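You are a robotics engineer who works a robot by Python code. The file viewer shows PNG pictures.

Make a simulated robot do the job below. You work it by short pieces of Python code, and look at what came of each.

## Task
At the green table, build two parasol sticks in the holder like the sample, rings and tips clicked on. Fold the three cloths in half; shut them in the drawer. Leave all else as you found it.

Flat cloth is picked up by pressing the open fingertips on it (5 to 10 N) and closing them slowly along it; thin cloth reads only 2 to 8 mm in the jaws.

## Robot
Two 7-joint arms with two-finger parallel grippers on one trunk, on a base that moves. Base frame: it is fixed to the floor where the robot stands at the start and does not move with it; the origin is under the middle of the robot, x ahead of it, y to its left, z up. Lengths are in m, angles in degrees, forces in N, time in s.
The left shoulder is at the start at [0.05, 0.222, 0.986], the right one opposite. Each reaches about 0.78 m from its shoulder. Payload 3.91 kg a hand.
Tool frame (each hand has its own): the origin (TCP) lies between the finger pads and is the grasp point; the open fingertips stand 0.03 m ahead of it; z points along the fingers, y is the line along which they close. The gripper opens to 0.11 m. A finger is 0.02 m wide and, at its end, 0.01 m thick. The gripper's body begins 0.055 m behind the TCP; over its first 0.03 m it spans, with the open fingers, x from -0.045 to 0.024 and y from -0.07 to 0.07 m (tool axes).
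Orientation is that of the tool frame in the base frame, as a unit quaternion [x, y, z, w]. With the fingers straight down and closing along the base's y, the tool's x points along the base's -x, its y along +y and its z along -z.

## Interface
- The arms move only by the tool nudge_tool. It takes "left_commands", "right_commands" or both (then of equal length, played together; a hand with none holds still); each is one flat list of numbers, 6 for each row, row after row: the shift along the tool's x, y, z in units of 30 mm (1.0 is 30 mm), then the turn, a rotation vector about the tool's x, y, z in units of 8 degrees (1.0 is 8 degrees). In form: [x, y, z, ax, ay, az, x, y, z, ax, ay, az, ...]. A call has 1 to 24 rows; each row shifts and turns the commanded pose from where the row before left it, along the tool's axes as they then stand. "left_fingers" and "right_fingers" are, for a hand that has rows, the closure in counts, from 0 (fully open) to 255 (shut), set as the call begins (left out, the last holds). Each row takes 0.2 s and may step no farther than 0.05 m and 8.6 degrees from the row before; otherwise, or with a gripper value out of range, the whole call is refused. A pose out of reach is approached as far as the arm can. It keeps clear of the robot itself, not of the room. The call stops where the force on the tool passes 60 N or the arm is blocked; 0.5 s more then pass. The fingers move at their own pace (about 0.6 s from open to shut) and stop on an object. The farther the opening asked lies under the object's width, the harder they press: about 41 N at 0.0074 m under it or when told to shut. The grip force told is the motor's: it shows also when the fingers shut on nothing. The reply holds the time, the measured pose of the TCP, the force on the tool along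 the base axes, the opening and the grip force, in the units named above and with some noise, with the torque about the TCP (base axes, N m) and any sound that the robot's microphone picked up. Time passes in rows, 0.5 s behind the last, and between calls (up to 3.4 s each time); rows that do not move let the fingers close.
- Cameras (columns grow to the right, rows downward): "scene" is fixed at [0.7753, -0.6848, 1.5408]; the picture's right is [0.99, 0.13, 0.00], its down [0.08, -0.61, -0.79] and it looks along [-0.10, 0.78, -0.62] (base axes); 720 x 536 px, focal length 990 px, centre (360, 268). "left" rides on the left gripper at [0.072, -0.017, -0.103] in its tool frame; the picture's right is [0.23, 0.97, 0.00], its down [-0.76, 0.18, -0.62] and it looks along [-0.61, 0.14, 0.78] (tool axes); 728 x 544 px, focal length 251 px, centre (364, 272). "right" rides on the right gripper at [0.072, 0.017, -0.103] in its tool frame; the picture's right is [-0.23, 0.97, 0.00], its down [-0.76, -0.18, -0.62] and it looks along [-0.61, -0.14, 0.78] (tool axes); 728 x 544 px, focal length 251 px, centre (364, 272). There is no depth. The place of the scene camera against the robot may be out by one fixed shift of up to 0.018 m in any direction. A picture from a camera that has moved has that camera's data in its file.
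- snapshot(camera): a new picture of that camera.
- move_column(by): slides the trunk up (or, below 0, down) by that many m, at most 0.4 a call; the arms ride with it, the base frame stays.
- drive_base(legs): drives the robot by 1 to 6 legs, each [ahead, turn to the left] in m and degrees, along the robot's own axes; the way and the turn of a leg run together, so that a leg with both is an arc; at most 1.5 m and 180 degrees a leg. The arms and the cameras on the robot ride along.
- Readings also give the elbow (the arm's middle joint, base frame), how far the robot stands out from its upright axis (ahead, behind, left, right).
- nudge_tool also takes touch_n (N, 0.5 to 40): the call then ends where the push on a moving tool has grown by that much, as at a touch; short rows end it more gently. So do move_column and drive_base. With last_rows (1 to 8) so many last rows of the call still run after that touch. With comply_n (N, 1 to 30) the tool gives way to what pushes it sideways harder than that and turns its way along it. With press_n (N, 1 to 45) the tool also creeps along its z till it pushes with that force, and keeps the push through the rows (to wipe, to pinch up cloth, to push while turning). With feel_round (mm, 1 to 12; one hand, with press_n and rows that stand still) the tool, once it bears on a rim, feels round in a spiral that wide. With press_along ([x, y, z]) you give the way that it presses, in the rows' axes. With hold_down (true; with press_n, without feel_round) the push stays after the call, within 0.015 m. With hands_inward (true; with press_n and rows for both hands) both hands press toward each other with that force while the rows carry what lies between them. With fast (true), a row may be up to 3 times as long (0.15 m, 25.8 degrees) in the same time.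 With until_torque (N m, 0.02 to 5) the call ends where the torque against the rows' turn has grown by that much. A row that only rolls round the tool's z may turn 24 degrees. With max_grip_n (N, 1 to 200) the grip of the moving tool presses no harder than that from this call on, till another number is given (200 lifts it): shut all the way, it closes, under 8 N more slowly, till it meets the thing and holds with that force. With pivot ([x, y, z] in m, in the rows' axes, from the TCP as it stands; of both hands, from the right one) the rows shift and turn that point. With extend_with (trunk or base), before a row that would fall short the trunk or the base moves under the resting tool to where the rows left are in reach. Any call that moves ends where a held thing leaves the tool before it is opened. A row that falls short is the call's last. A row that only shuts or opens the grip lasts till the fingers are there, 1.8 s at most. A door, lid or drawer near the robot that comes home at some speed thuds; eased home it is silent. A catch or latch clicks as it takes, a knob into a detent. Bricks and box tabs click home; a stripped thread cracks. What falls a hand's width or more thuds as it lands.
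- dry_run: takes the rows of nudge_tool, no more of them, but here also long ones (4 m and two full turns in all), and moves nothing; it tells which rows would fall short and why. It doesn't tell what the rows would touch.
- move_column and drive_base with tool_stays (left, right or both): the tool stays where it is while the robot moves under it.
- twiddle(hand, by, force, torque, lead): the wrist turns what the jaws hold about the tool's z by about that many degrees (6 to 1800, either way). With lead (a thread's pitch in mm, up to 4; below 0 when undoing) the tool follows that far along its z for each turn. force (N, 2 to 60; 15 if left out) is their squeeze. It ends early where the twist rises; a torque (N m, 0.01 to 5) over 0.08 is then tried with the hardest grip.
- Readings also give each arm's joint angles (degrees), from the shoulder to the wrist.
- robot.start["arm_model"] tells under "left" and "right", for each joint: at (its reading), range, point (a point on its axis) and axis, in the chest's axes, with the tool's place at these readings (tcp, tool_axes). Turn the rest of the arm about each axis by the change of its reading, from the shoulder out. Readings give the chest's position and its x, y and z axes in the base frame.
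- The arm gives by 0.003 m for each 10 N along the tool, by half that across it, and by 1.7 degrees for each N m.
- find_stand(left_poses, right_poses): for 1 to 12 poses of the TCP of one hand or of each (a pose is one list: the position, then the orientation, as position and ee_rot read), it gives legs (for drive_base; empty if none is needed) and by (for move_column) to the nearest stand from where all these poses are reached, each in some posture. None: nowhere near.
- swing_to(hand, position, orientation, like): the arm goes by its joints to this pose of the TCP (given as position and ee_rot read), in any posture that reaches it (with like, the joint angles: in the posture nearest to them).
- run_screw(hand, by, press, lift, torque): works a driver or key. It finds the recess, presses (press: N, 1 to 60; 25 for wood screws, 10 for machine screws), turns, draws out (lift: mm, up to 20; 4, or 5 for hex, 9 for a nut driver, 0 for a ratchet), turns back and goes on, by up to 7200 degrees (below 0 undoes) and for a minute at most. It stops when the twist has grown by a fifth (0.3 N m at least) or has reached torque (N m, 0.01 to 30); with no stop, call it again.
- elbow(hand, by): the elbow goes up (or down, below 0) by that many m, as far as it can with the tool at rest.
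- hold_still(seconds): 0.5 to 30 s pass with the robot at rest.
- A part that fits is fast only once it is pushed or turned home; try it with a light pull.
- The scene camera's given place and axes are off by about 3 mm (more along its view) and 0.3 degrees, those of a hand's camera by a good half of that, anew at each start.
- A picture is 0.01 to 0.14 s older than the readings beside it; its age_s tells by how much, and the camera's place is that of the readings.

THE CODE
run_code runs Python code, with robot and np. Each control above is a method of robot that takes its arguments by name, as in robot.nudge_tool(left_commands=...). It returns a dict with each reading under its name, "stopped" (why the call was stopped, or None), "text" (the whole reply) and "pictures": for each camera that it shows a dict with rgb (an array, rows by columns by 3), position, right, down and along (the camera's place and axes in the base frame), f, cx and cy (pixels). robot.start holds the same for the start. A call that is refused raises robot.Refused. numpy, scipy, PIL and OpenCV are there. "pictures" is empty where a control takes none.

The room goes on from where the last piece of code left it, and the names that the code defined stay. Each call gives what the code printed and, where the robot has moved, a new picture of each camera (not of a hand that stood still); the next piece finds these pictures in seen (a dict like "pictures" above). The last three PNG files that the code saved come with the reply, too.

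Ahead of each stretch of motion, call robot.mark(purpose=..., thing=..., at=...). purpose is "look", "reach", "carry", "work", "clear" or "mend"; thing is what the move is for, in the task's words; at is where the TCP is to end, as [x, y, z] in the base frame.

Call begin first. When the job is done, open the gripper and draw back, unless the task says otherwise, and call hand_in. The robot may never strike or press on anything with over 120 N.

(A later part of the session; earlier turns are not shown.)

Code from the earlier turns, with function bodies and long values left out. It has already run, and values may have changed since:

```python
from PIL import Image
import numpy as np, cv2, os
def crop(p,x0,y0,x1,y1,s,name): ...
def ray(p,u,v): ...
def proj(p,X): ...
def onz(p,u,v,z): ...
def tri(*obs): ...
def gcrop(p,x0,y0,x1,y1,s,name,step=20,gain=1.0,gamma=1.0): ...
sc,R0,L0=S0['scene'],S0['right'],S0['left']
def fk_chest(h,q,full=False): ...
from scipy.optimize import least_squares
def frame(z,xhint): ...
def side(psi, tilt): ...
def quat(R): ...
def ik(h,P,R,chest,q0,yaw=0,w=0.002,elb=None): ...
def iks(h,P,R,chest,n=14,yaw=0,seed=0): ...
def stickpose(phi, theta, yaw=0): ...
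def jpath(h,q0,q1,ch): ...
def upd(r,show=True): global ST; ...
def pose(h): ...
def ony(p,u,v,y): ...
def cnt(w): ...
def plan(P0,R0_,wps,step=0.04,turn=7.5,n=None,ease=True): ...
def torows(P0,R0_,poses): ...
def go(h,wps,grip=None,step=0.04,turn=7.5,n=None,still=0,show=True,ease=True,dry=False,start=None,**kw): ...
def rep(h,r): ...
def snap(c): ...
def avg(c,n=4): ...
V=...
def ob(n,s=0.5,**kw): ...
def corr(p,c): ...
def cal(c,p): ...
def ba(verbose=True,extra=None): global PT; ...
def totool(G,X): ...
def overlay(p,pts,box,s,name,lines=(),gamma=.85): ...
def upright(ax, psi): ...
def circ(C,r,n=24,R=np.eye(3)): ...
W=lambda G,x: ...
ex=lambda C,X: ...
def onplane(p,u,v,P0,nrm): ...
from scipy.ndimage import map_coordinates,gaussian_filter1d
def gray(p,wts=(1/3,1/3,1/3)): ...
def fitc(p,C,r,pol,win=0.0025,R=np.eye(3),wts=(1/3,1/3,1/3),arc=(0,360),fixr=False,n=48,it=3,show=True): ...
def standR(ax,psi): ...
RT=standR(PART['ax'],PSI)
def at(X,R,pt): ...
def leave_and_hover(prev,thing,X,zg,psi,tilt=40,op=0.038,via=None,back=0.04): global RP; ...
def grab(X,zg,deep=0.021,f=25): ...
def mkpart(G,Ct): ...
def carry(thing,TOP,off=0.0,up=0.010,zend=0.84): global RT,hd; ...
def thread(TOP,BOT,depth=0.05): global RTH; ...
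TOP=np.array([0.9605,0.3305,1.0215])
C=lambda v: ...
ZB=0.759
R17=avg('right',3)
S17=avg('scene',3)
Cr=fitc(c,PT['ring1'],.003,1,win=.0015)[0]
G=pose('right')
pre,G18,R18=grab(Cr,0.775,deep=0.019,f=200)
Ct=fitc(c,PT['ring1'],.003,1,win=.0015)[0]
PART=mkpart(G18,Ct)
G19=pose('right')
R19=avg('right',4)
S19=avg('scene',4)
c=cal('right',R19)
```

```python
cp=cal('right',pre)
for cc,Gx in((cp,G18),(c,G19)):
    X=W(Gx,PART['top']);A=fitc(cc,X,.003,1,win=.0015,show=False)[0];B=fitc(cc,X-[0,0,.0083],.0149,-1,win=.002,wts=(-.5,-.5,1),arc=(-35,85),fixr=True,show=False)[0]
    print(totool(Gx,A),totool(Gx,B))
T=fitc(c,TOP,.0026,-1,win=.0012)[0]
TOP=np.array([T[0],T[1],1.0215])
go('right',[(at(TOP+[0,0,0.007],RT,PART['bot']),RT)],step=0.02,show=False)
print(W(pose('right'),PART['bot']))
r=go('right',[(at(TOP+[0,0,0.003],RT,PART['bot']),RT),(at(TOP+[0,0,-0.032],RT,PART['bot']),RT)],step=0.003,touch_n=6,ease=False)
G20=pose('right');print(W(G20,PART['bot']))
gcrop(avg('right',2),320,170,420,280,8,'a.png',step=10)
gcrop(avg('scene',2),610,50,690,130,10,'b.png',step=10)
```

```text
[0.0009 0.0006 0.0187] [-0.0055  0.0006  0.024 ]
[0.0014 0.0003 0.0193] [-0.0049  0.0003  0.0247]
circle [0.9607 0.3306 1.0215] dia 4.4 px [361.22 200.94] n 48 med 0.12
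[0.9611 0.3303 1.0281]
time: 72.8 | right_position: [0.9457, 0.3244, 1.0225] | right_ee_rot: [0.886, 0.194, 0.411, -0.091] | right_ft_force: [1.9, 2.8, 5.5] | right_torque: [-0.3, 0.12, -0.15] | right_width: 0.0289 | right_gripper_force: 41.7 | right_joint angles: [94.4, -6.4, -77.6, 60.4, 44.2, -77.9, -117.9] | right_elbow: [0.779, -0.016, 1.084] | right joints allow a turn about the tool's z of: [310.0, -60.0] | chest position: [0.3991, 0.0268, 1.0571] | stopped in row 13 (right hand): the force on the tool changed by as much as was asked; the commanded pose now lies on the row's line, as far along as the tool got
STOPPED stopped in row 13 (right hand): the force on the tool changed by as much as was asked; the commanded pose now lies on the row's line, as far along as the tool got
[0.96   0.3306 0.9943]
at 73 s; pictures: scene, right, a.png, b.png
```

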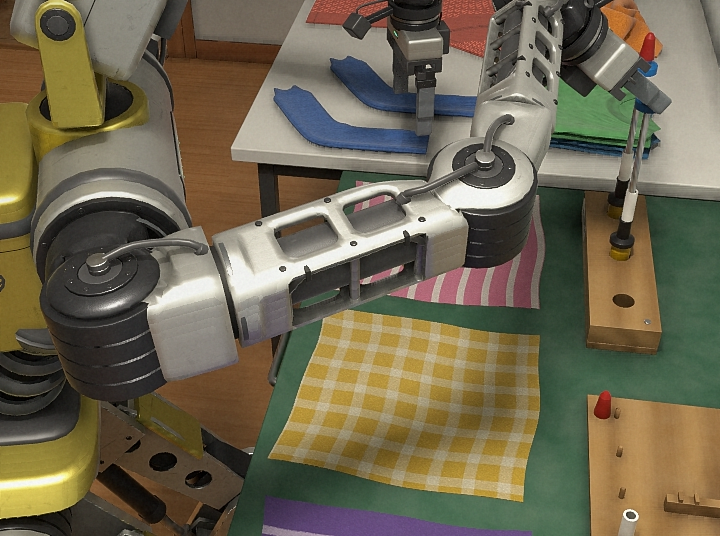

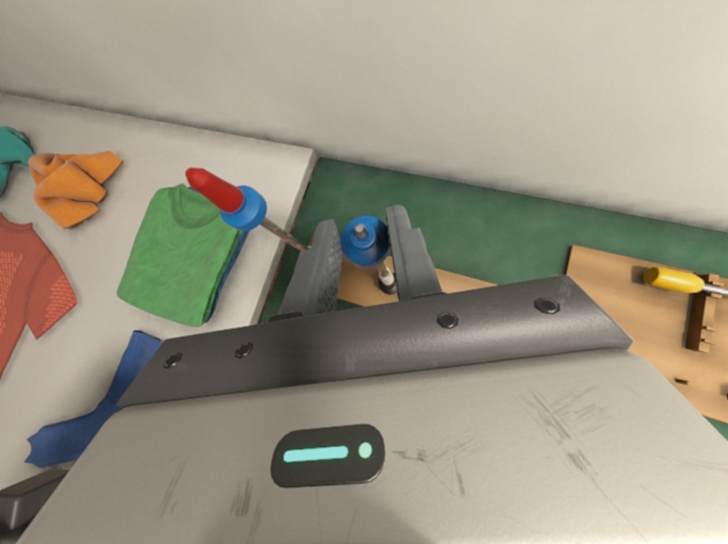

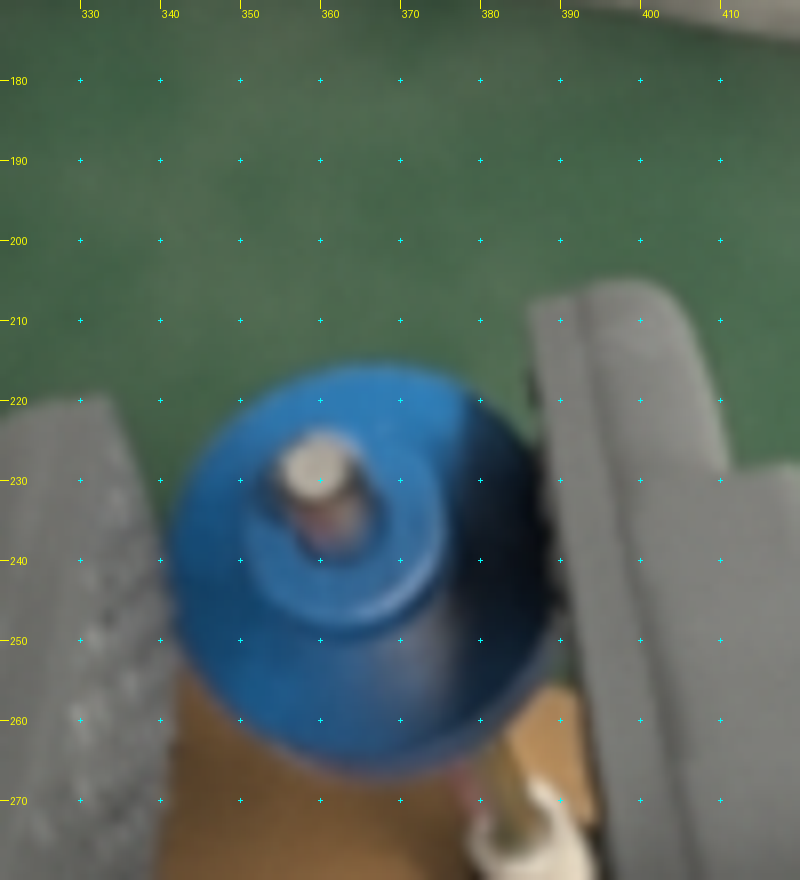

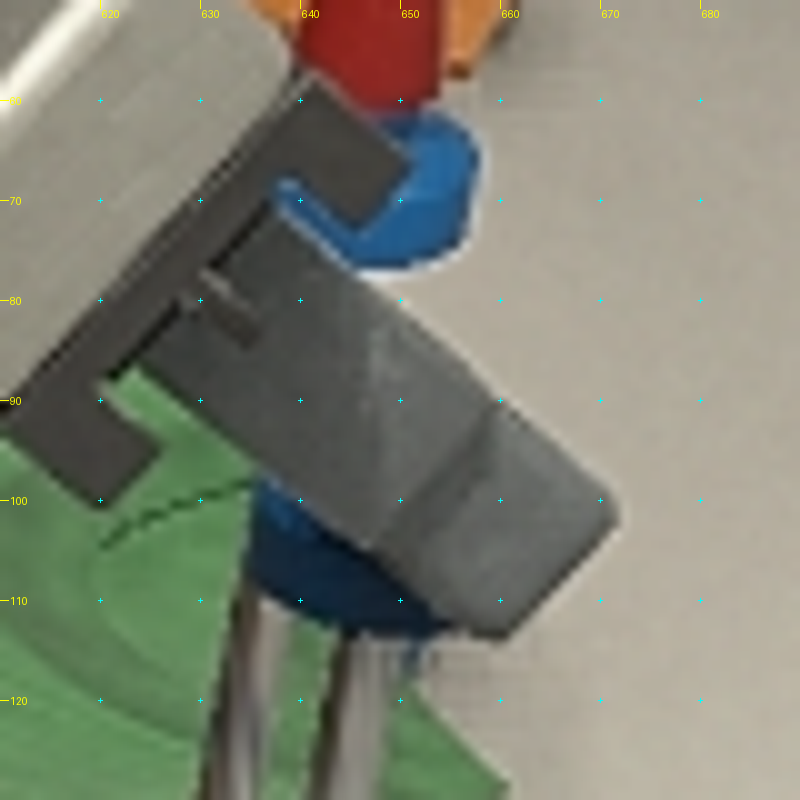

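```python
def press(h,f,rows=4,**kw):
    G=pose(h);d=[float(v) for v in -G[1][2]]
    r=upd(robot.nudge_tool(**{h+'_commands':[0.0]*6*rows},press_n=f,press_along=d,**kw),False);rep(h,r);return r
robot.mark(purpose='work',thing='blue ring',at=list(G20[0]-[0,0,.003]))
r=press('right',30)
G21=pose('right');print(W(G21,PART['bot']))
gcrop(avg('right',2),320,170,420,280,8,'a.png',step=10)
gcrop(avg('scene',2),610,50,690,130,10,'b.png',step=10)
```

```text
time: 73.9 | right_position: [0.943, 0.3242, 1.0214] | right_ee_rot: [0.879, 0.193, 0.425, -0.096] | right_ft_force: [3.4, 2.4, 27.7] | right_mean force: [2.31, 2.29, 17.85] | right_torque: [-0.09, -0.17, -0.34] | right_width: 0.0289 | right_gripper_force: 41.3 | right_joint angles: [93.6, -5.7, -78.2, 62.4, 42.2, -77.3, -116.1] | right_elbow: [0.781, -0.019, 1.08] | right joints allow a turn about the tool's z of: [310.0, -60.0] | chest position: [0.3974, 0.0259, 1.0575]
[0.9581 0.3309 0.9938]
at 74 s; pictures: scene, a.png, b.png
```

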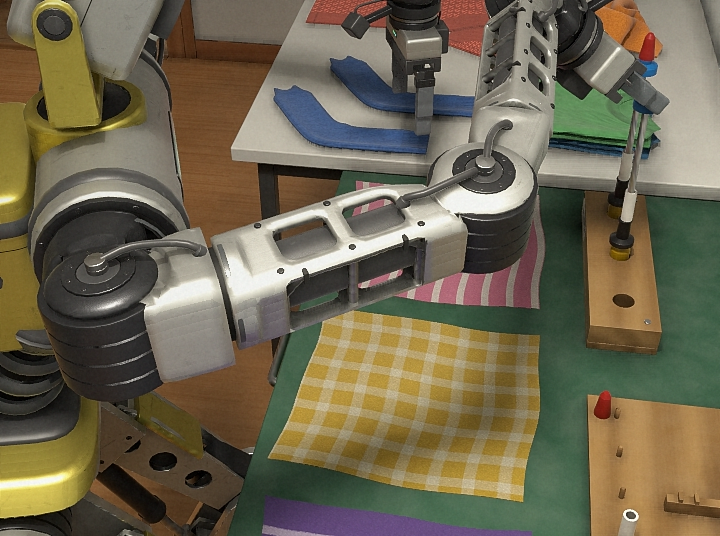

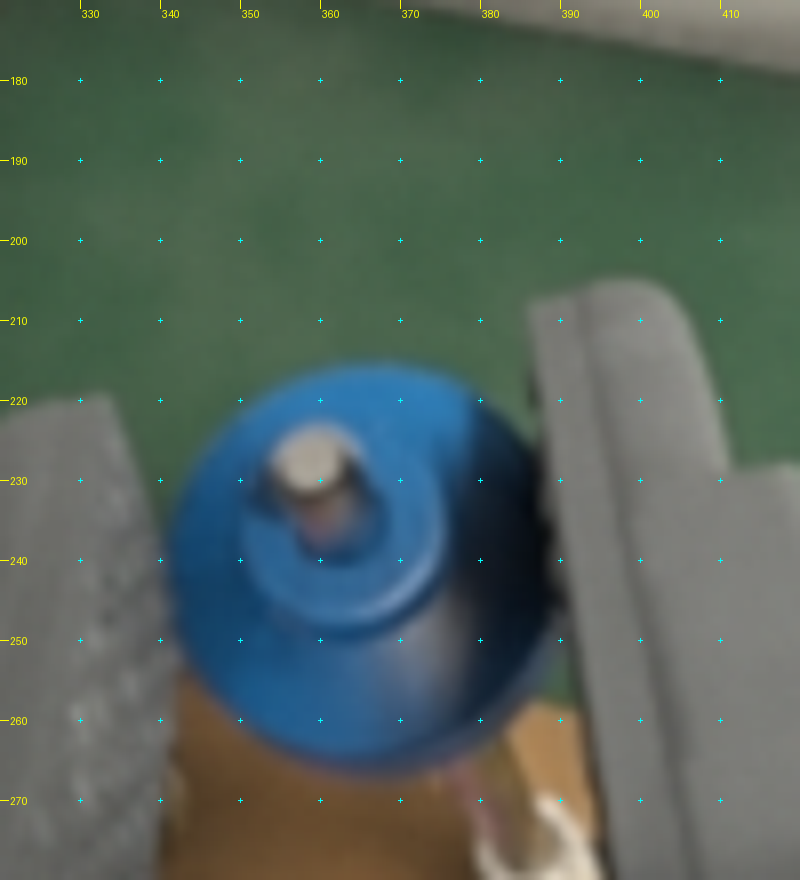

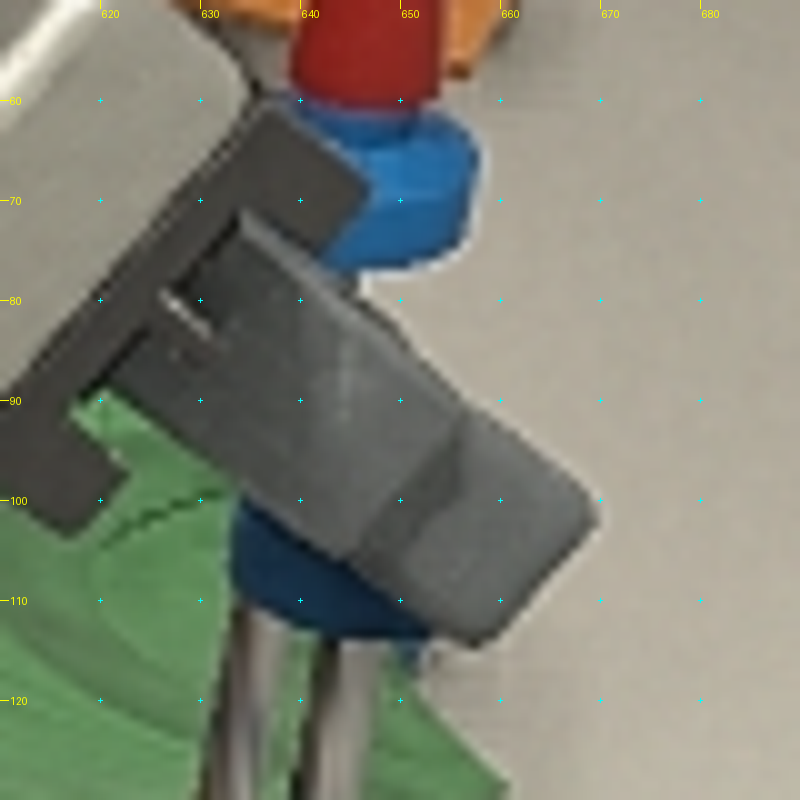

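```python
scc=cal('scene',sc)
print('sample ring bottom',ony(scc,645,77,0.4225-0.0148),'ours',ony(scc,647.5,114.0,0.3308-0.0148),'step',ony(scc,648.3,108.6,0.3308))
r=press('right',43,rows=6)
G22=pose('right');print(W(G22,PART['bot']))
gcrop(avg('right',2),320,170,420,280,8,'a.png',step=10)
gcrop(avg('scene',2),610,50,690,130,10,'b.png',step=10)
```

```text
sample ring bottom [0.9641 0.4077 0.9932] ours [0.9582 0.316  0.9942] step [0.9607 0.3308 0.993 ]
time: 75.6 | right_position: [0.9426, 0.3233, 1.0075] | right_ee_rot: [0.877, 0.195, 0.427, -0.098] | right_ft_force: [1.3, 1.7, 32.2] | right_mean force: [2.31, 1.98, 32.72] | right_torque: [-0.07, -0.52, -0.25] | right_width: 0.0285 | right_gripper_force: 41.3 | right_joint angles: [92.1, -5.0, -79.1, 64.0, 40.9, -76.5, -115.0] | right_elbow: [0.783, -0.022, 1.072] | right joints allow a turn about the tool's z of: [220.0, -60.0] | chest position: [0.3972, 0.0257, 1.0572] | heard: snap
[0.9578 0.3302 0.98  ]
at 76 s; pictures: scene, right, a.png, b.png
```

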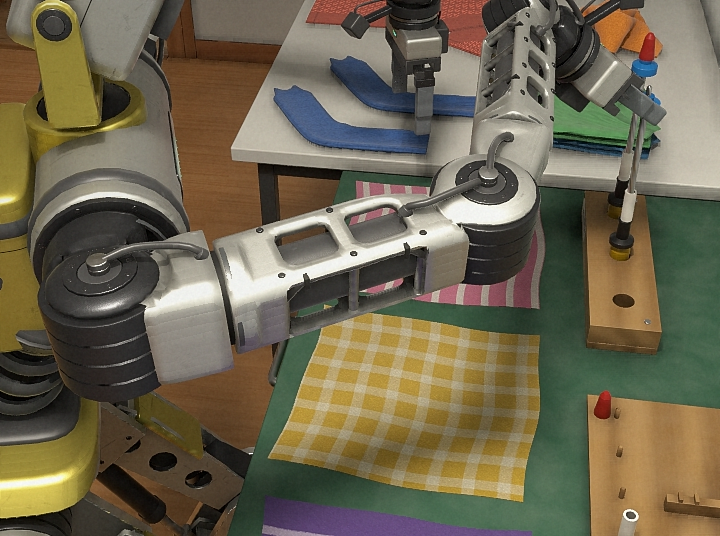

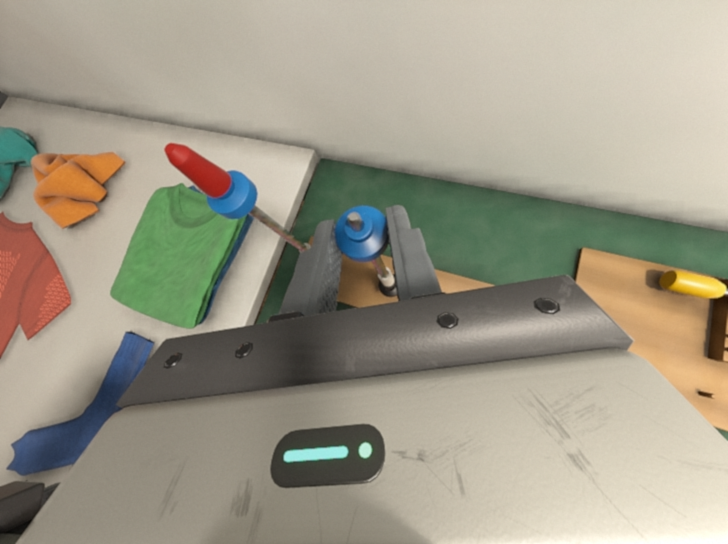

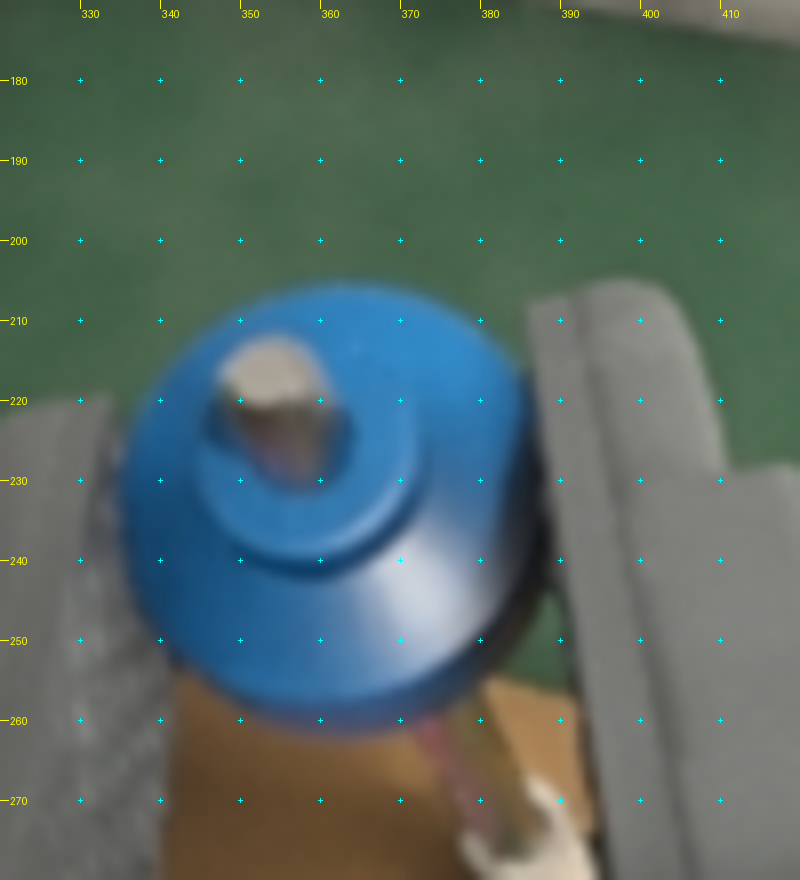

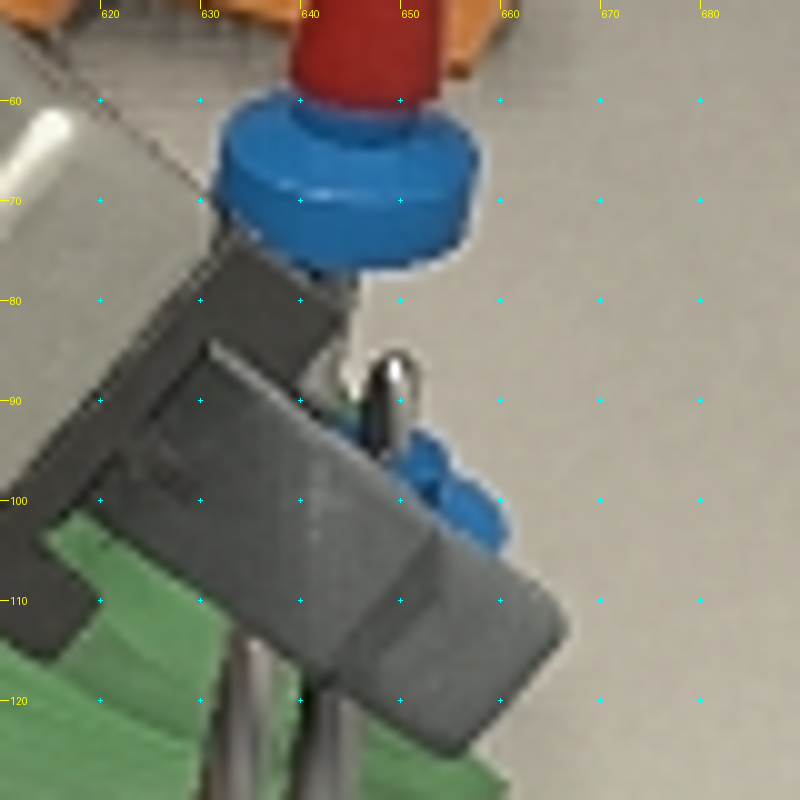

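```python
r=robot.snapshot(camera='scene');print(r['text']);print([k for k in r])
```

```text
taken
['stopped', 'text', 'taken', 'pictures']
at 76 s; pictures: none, as the robot has not moved
```

```python
def shift(h,d,n=2,**kw):
    G=pose(h);v=list(G[1].T@np.array(d)/0.03/n)+[0,0,0]
    still=kw.pop('still',0);grip=kw.pop('grip',None)
    a={h+'_commands':[float(x) for x in v*n+[0]*6*still]}
    if grip is not None:a[h+'_fingers']=grip
    r=upd(robot.nudge_tool(**a,**kw),False);rep(h,r);return r
Sa=avg('scene',2)
r=shift('right',[0,0,0.011],n=3)
print(pose('right')[0]-G22[0])
Sb=avg('scene',2)
def pair(A,B,box,s,name):
    ims=[]
    for p in(A,B):
        gcrop(p,*box,s,'t.tmp.png',step=10);ims.append(np.array(Image.open('t.tmp.png')))
    os.remove('t.tmp.png');Image.fromarray(np.hstack(ims)).save(name)
pair(Sa,Sb,(600,70,675,270),5,'b.png')
```

```text
time: 76.4 | right_position: [0.945, 0.3241, 1.0073] | right_ee_rot: [0.882, 0.195, 0.419, -0.094] | right_ft_force: [0.7, 0.9, 13.5] | right_torque: [0.06, -0.57, -0.14] | right_width: 0.0281 | right_gripper_force: 40.8 | right_joint angles: [92.4, -5.5, -78.7, 62.5, 42.0, -76.8, -116.1] | right_elbow: [0.782, -0.02, 1.073] | right joints allow a turn about the tool's z of: [310.0, -60.0] | chest position: [0.3984, 0.0264, 1.0569]
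[ 0.0024  0.0008 -0.0002]
at 76 s; pictures: scene, b.png
```

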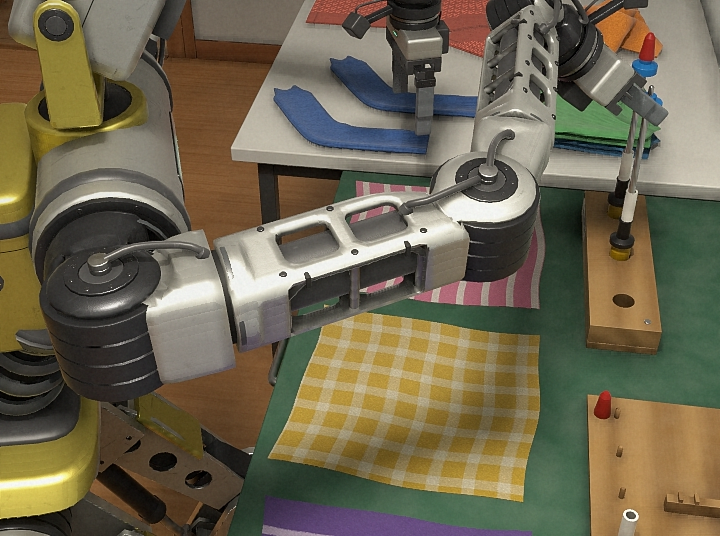

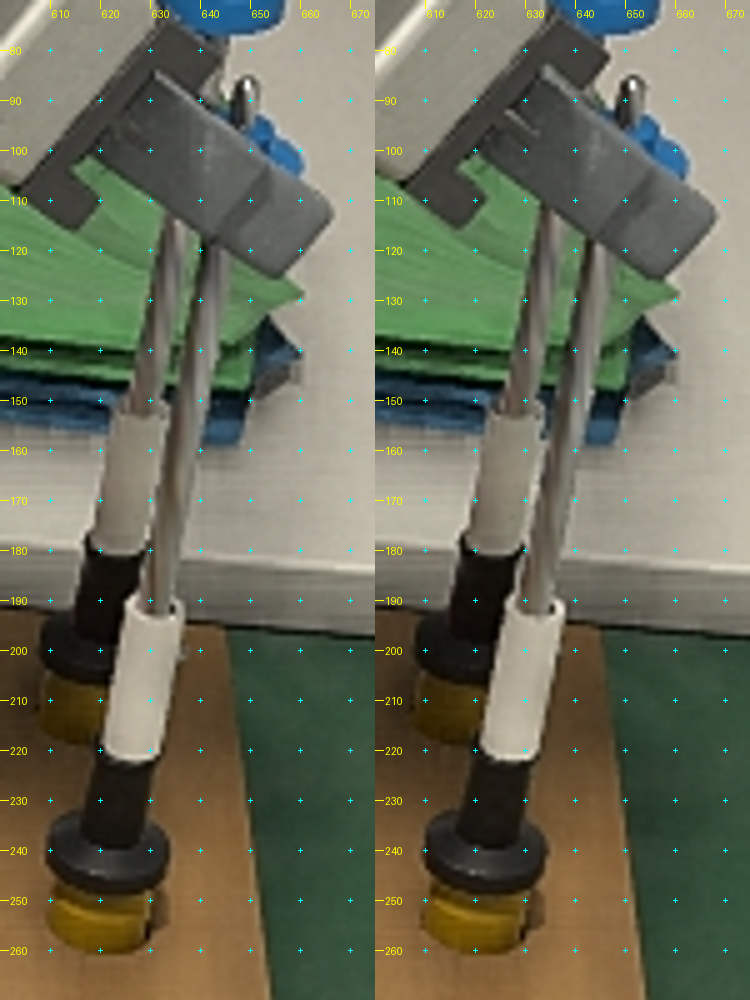

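```python
r=shift('right',[0,0,0.0105],n=3)
print(pose('right')[0]-G22[0])
Sb=avg('scene',2)
pair(Sa,Sb,(600,70,675,270),5,'b.png')
```

```text
time: 77.4 | right_position: [0.9457, 0.3245, 1.0098] | right_ee_rot: [0.887, 0.195, 0.409, -0.091] | right_ft_force: [2.3, 1.8, 0.5] | right_torque: [0.13, 0.04, -0.39] | right_width: 0.0281 | right_gripper_force: 41.0 | right_joint angles: [92.9, -6.0, -78.1, 61.2, 43.3, -77.4, -117.3] | right_elbow: [0.78, -0.017, 1.076] | right joints allow a turn about the tool's z of: [310.0, -60.0] | chest position: [0.3993, 0.027, 1.057]
[0.0031 0.0012 0.0023]
at 77 s; pictures: scene, b.png
```

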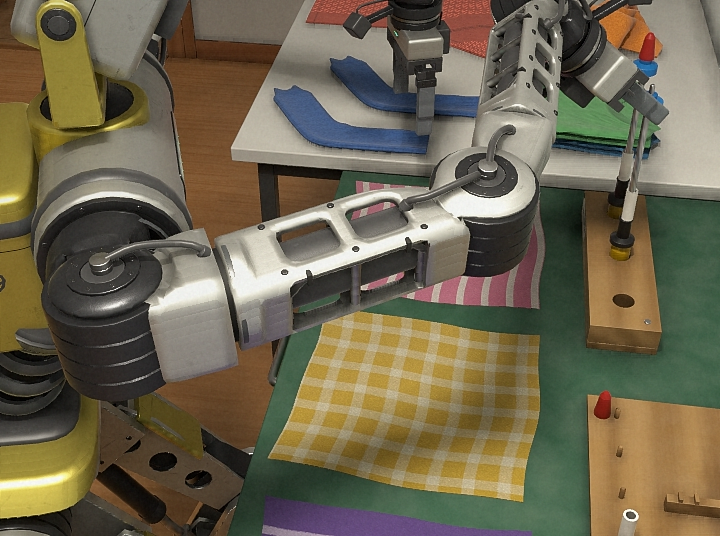

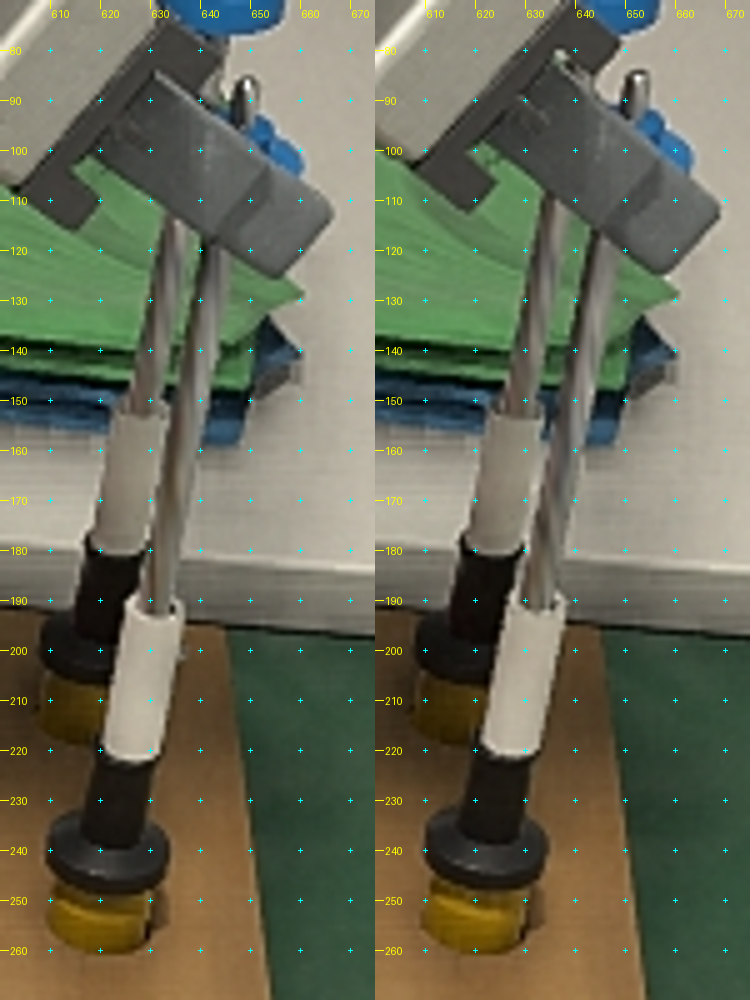

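```python
def track(A,B,box):
    x0,y0,x1,y1=box;a=gray(A);b=gray(B)
    yy,xx=np.mgrid[y0:y1,x0:x1]
    def f(d):
        v=map_coordinates(b,[yy+d[1],xx+d[0]],order=3);return (v*d[2]+d[3]-a[y0:y1,x0:x1]).ravel()
    best=min((least_squares(f,[dx,dy,1,0],loss='soft_l1',f_scale=8) for dx in(0,3) for dy in(0,-3)),key=lambda s:s.cost)
    return best.x[:2].round(2)
print('runner',track(S17,Sb,(608,232,636,252)),track(S17,Sa,(608,232,636,252)),'sleeve',track(S17,Sb,(622,216,634,226)),track(S17,Sa,(622,216,634,226)))
pair(S17,Sb,(635,75,670,120),14,'a.png');pair(S17,Sb,(605,210,640,265),14,'b.png')
```

```text
runner [-0.15 -0.7 ] [-0.66  0.24] sleeve [-0.12 -0.75] [-0.81  0.2 ]
at 77 s; pictures: a.png, b.png
```

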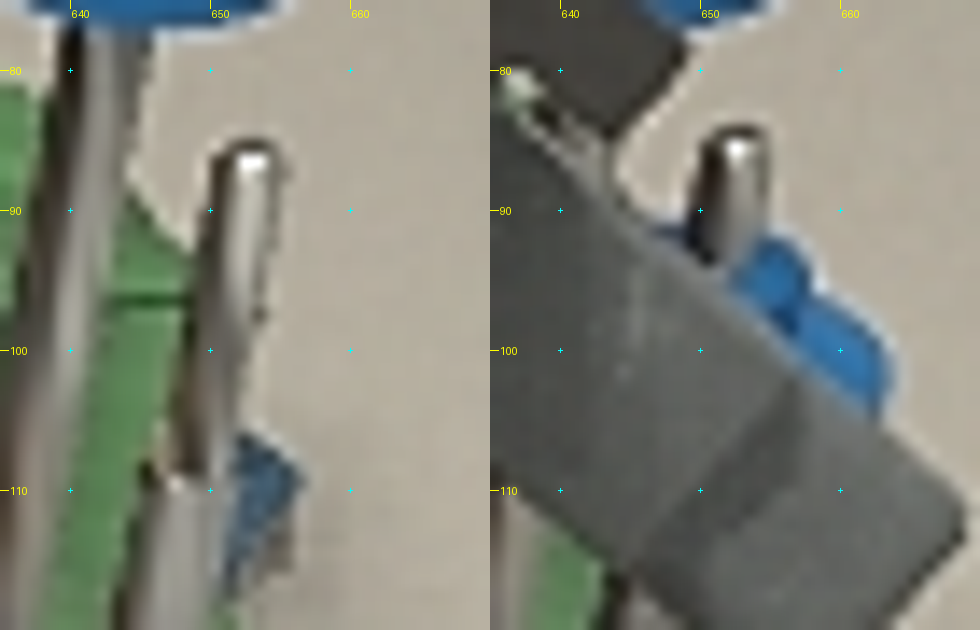

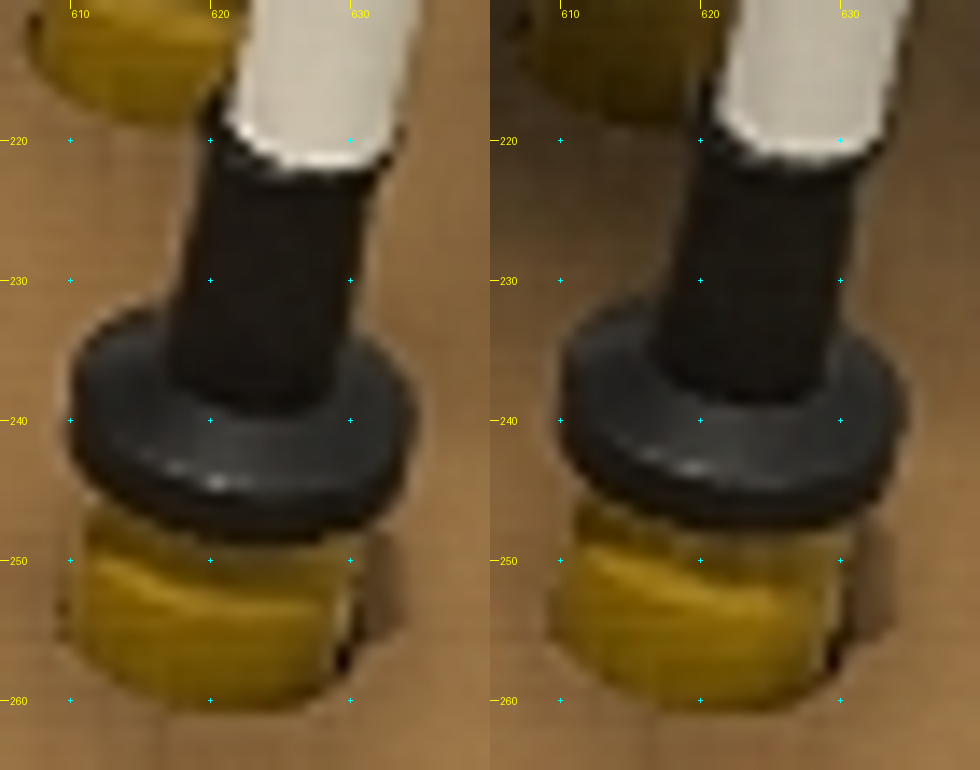

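```python
shift('right',[0,0,-0.0017],n=1)
TIP1=np.array([0.929,0.0828,0.789])
r=leave_and_hover('blue ring','red tip',TIP1,0.779,5,op=0.038,back=0.045)
R23=avg('right',3);S23=avg('scene',4);c=cal('right',R23)
overlay(c,circ([*TIP1[:2],ZB],.008,16)+circ(TIP1,.003,8),(320,190,420,280),9,'a.png')
overlay(cal('scene',S23),circ(TOP,.003,8),(615,20,680,130),9,'b.png')
```

```text
time: 77.9 | right_position: [0.946, 0.325, 1.0081] | right_ee_rot: [0.887, 0.195, 0.409, -0.091] | right_ft_force: [1.5, 1.4, 1.6] | right_torque: [0.13, -0.01, -0.31] | right_width: 0.0281 | right_gripper_force: 41.4 | right_joint angles: [92.8, -6.1, -78.2, 61.2, 43.2, -77.3, -117.2] | right_elbow: [0.78, -0.017, 1.075] | right joints allow a turn about the tool's z of: [310.0, -60.0] | chest position: [0.3994, 0.027, 1.0572]
time: 81.0 | right_position: [0.8948, 0.0794, 0.8374] | right_ee_rot: [0.906, 0.043, 0.421, -0.021] | right_ft_force: [1.7, 2.4, 1.6] | right_torque: [-0.36, 0.33, -0.58] | right_width: 0.0382 | right_gripper_force: 0.0 | right_joint angles: [72.7, 33.1, -91.2, 117.4, 23.0, -95.2, -81.8] | right_elbow: [0.805, -0.218, 0.979] | right joints allow a turn about the tool's z of: [260.0, -130.0] | chest position: [0.3993, 0.027, 1.0572]
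at 81 s; pictures: scene, right, a.png, b.png
```

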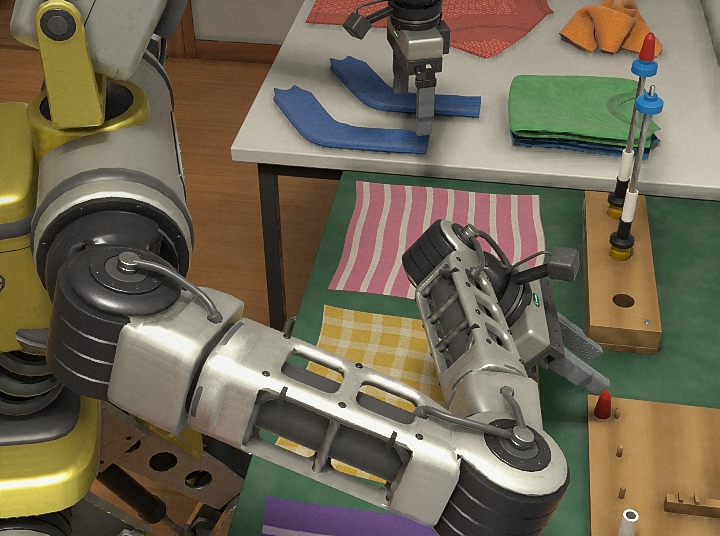

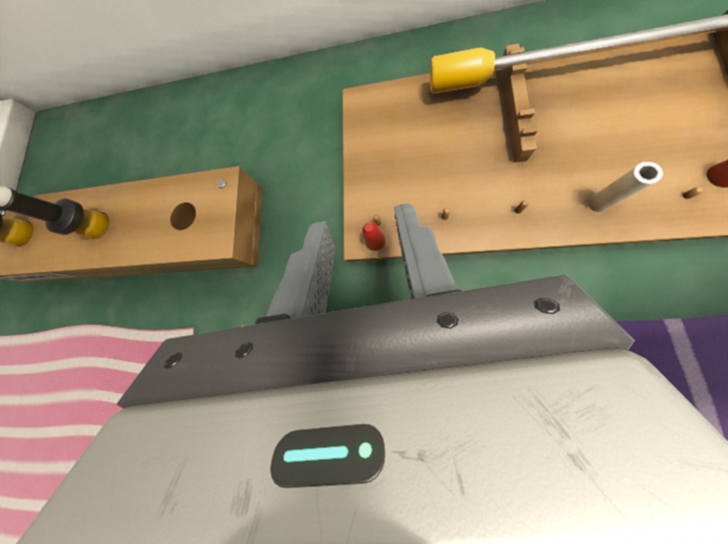

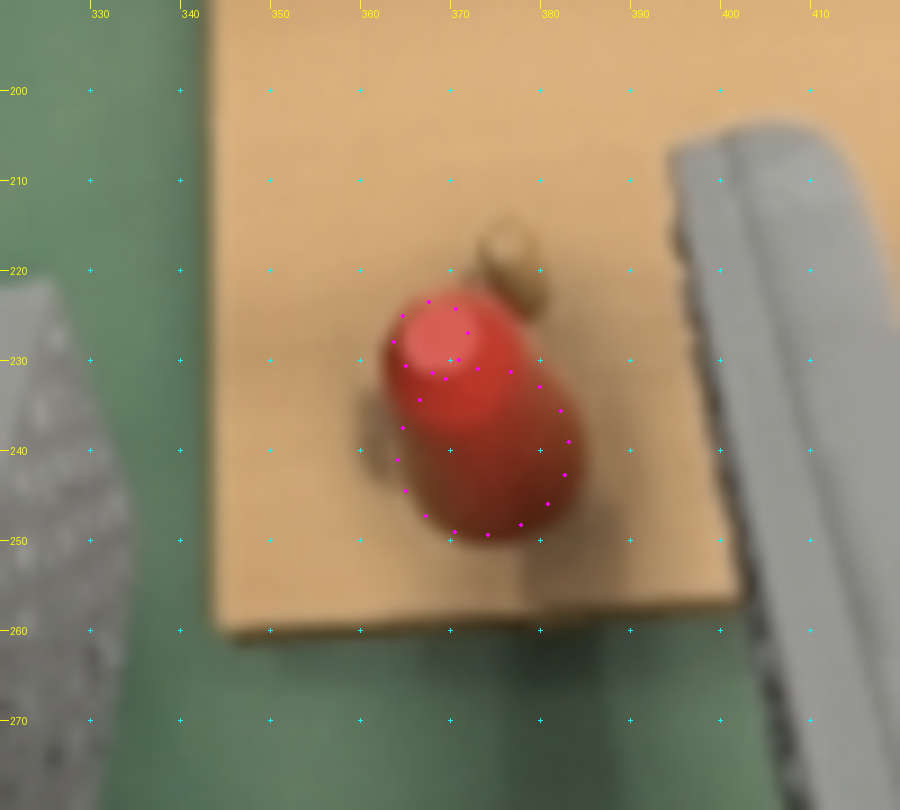

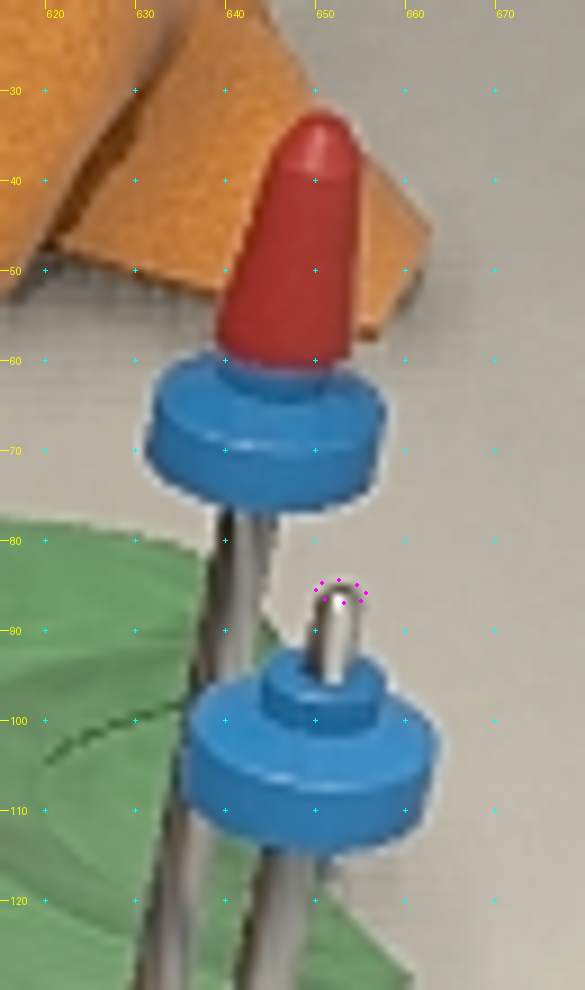

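```python
print(ony(scc,649,114.8,0.3308-0.0148))
V['R23']=('right',R23)
Ctp=fitc(c,onz(c,368.8,227.7,0.789),.003,-1,win=.0012,wts=(0,1,0))[0]
fitc(c,[*Ctp[:2],ZB],.008,1,win=.002,wts=(0,1,0),arc=(140,310))
ob('tip1',0.4,R23=proj(c,Ctp),sc=(605.7,392.5,.7),R14=(235,272.5))
ob('h1',0.3,R23=fitc(c,PT['h1'],.0125,1)[2])
pre,G24,R24=grab(Ctp,0.779,deep=0.019,f=200)
V['R24a']=('right',pre);cp=cal('right',pre)
ob('tip1',0.3,R24a=fitc(cp,Ctp,.003,-1,win=.0012,wts=(0,1,0))[2]);sd=ba(False,ex);print(PT['tip1'],PT['h1'])
c=cal('right',R24);Ct=fitc(c,PT['tip1'],.003,-1,win=.0012,wts=(0,1,0))[0];PART=mkpart(G24,Ct)
overlay(c,circ([*Ct[:2],ZB],.008,16)+circ(Ct,.003,8),(320,190,420,280),9,'a.png')
overlay(cal('right',pre),circ([*PT['tip1'][:2],ZB],.008,16)+circ(PT['tip1'],.003,8),(320,190,420,280),9,'b.png')
```

```text
[0.96   0.316  0.9933]
circle [0.9288 0.082  0.789 ] dia 5.76 px [369.02 227.66] n 37 med 0.08
circle [0.9284 0.0817 0.759 ] dia 17.17 px [375.05 240.72] n 48 med 0.07
circle [0.9586 0.2406 0.7872] dia 24.78 px [183.03 216.19] n 48 med 0.04
time: 82.8 | right_position: [0.9146, 0.0811, 0.7918] | right_ee_rot: [0.906, 0.038, 0.421, -0.018] | right_ft_force: [1.9, 1.9, 2.7] | right_mean force: [1.93, 1.77, 2.78] | right_torque: [-0.03, 0.22, -0.27] | right_width: 0.0148 | right_gripper_force: 41.1 | right_joint angles: [68.9, 32.2, -94.0, 109.9, 18.2, -88.5, -80.8] | right_elbow: [0.8, -0.215, 0.961] | right joints allow a turn about the tool's z of: [260.0, -130.0] | chest position: [0.3993, 0.0269, 1.0572]
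circle [0.9295 0.0819 0.789 ] dia 6.1 px [360.04 231.69] n 37 med 0.04
scene [-5.   4.2  2.9] [ 0.04 -0.21  0.02] sd [2.2 2.6 2.1]
right [0.9 1.4 0.7] [-0.05 -0.12  0.05] sd [0.4 0.5 0.8]
left [-0.1 -0.6  1.2] [ 0.01  0.12 -0.02] sd [1.1 1.1 1.2]
[0.9286 0.0817 0.7904] [0.9592 0.241  0.787 ]
circle [0.9287 0.0818 0.7904] dia 6.09 px [359.79 231.87] n 40 med 0.04
{'top': array([0.008 , 0.0005, 0.0117]), 'ax': array([ 0.7643, -0.0006, -0.6448]), 'h': np.float64(0.031363358381526374), 'bot': array([-0.016 ,  0.0005,  0.0319])}
at 83 s; pictures: scene, right, a.png, b.png
```

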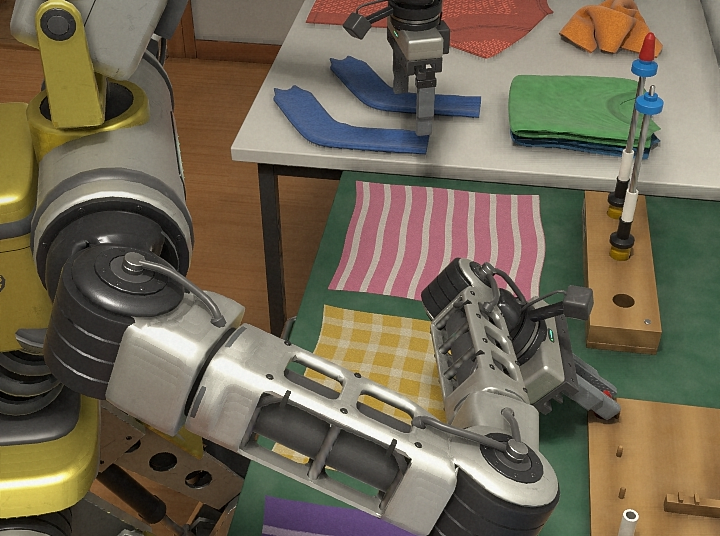

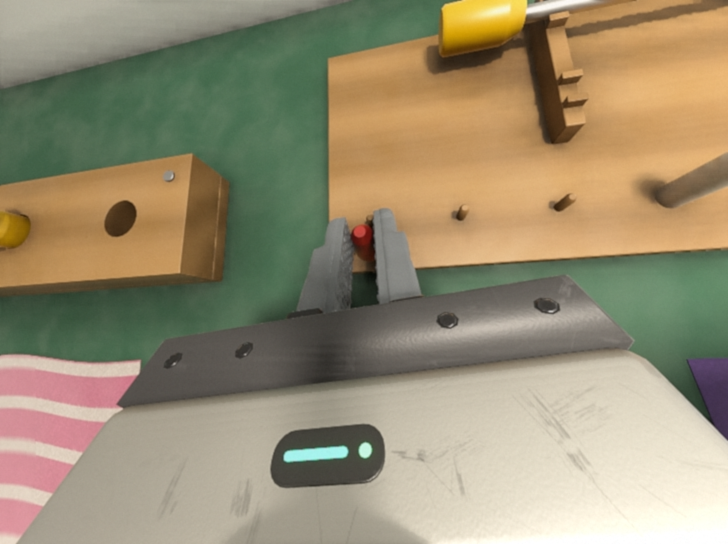

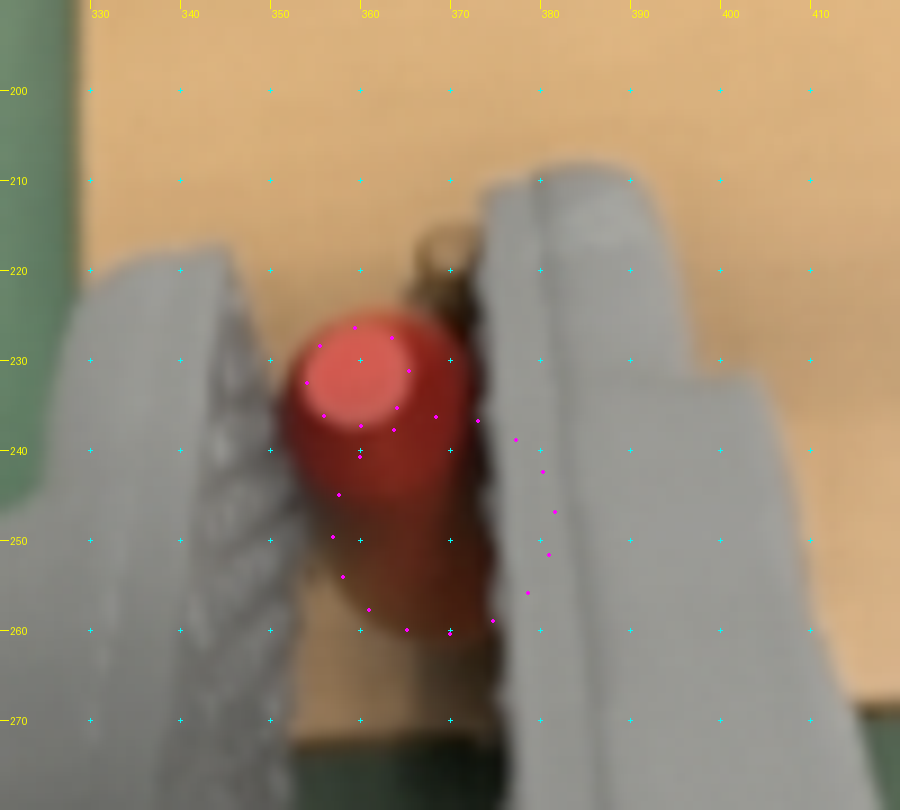

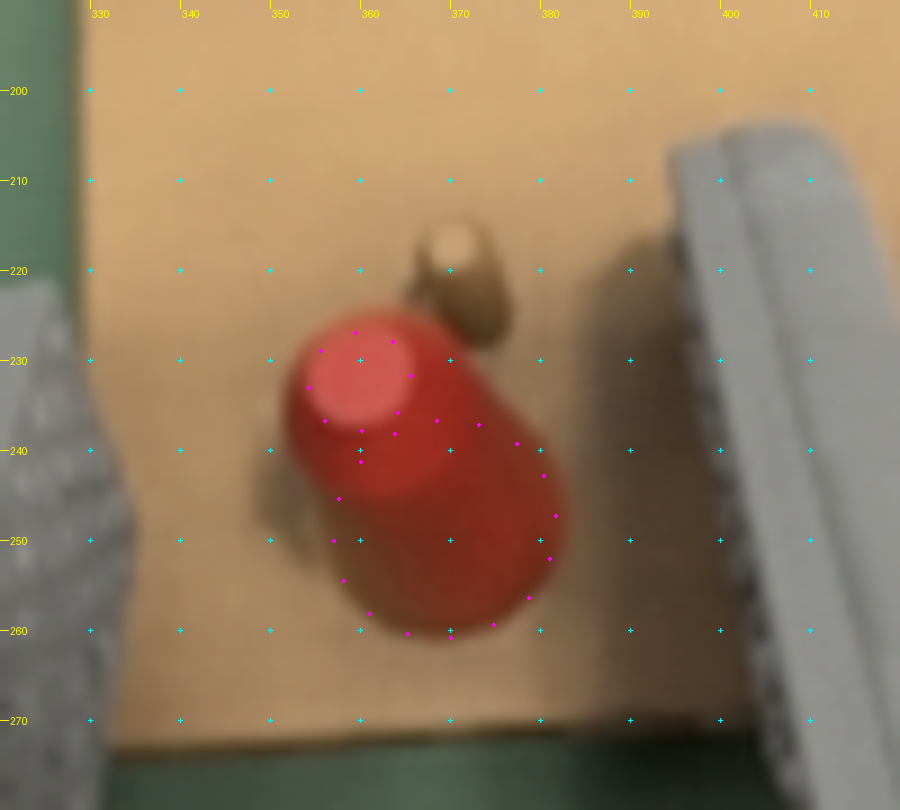

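```python
r=carry('red tip',TOP,off=0.038,up=0.008,zend=1.01)
G25=pose('right');R25=avg('right',4);S25=avg('scene',4);c=cal('right',R25)
fitc(c,W(G25,PART['top']),.003,-1,win=.0012,wts=(0,1,0));print(W(G25,PART['top']))
T=fitc(c,TOP,.0024,-1,win=.0012,wts=(1,0,0))[0]
overlay(c,circ(TOP,.00275,10)+circ(W(G25,PART['bot']),.0083,16),(320,170,420,280),9,'a.png')
overlay(cal('scene',S25),circ(TOP,.003,8)+circ(W(G25,PART['bot']),.0083,12),(590,40,680,120),10,'b.png')
```

```text
time: 85.7 | right_position: [0.912, 0.3101, 1.0618] | right_ee_rot: [0.884, 0.198, 0.413, -0.089] | right_ft_force: [0.7, 2.1, 3.4] | right_torque: [-0.11, -0.12, -0.29] | right_width: 0.0148 | right_gripper_force: 41.4 | right_joint angles: [98.3, -3.9, -75.6, 69.5, 47.0, -85.5, -115.4] | right_elbow: [0.783, -0.029, 1.105] | right joints allow a turn about the tool's z of: [310.0, -60.0] | chest position: [0.3993, 0.027, 1.0569]
circle [0.9251 0.3157 1.0604] dia 6.15 px [359.67 231.66] n 40 med 0.04
[0.925  0.3157 1.0604]
circle [0.9608 0.3299 1.0215] dia 4.44 px [365.37 198.67] n 48 med 0.19
at 86 s; pictures: scene, right, a.png, b.png
```

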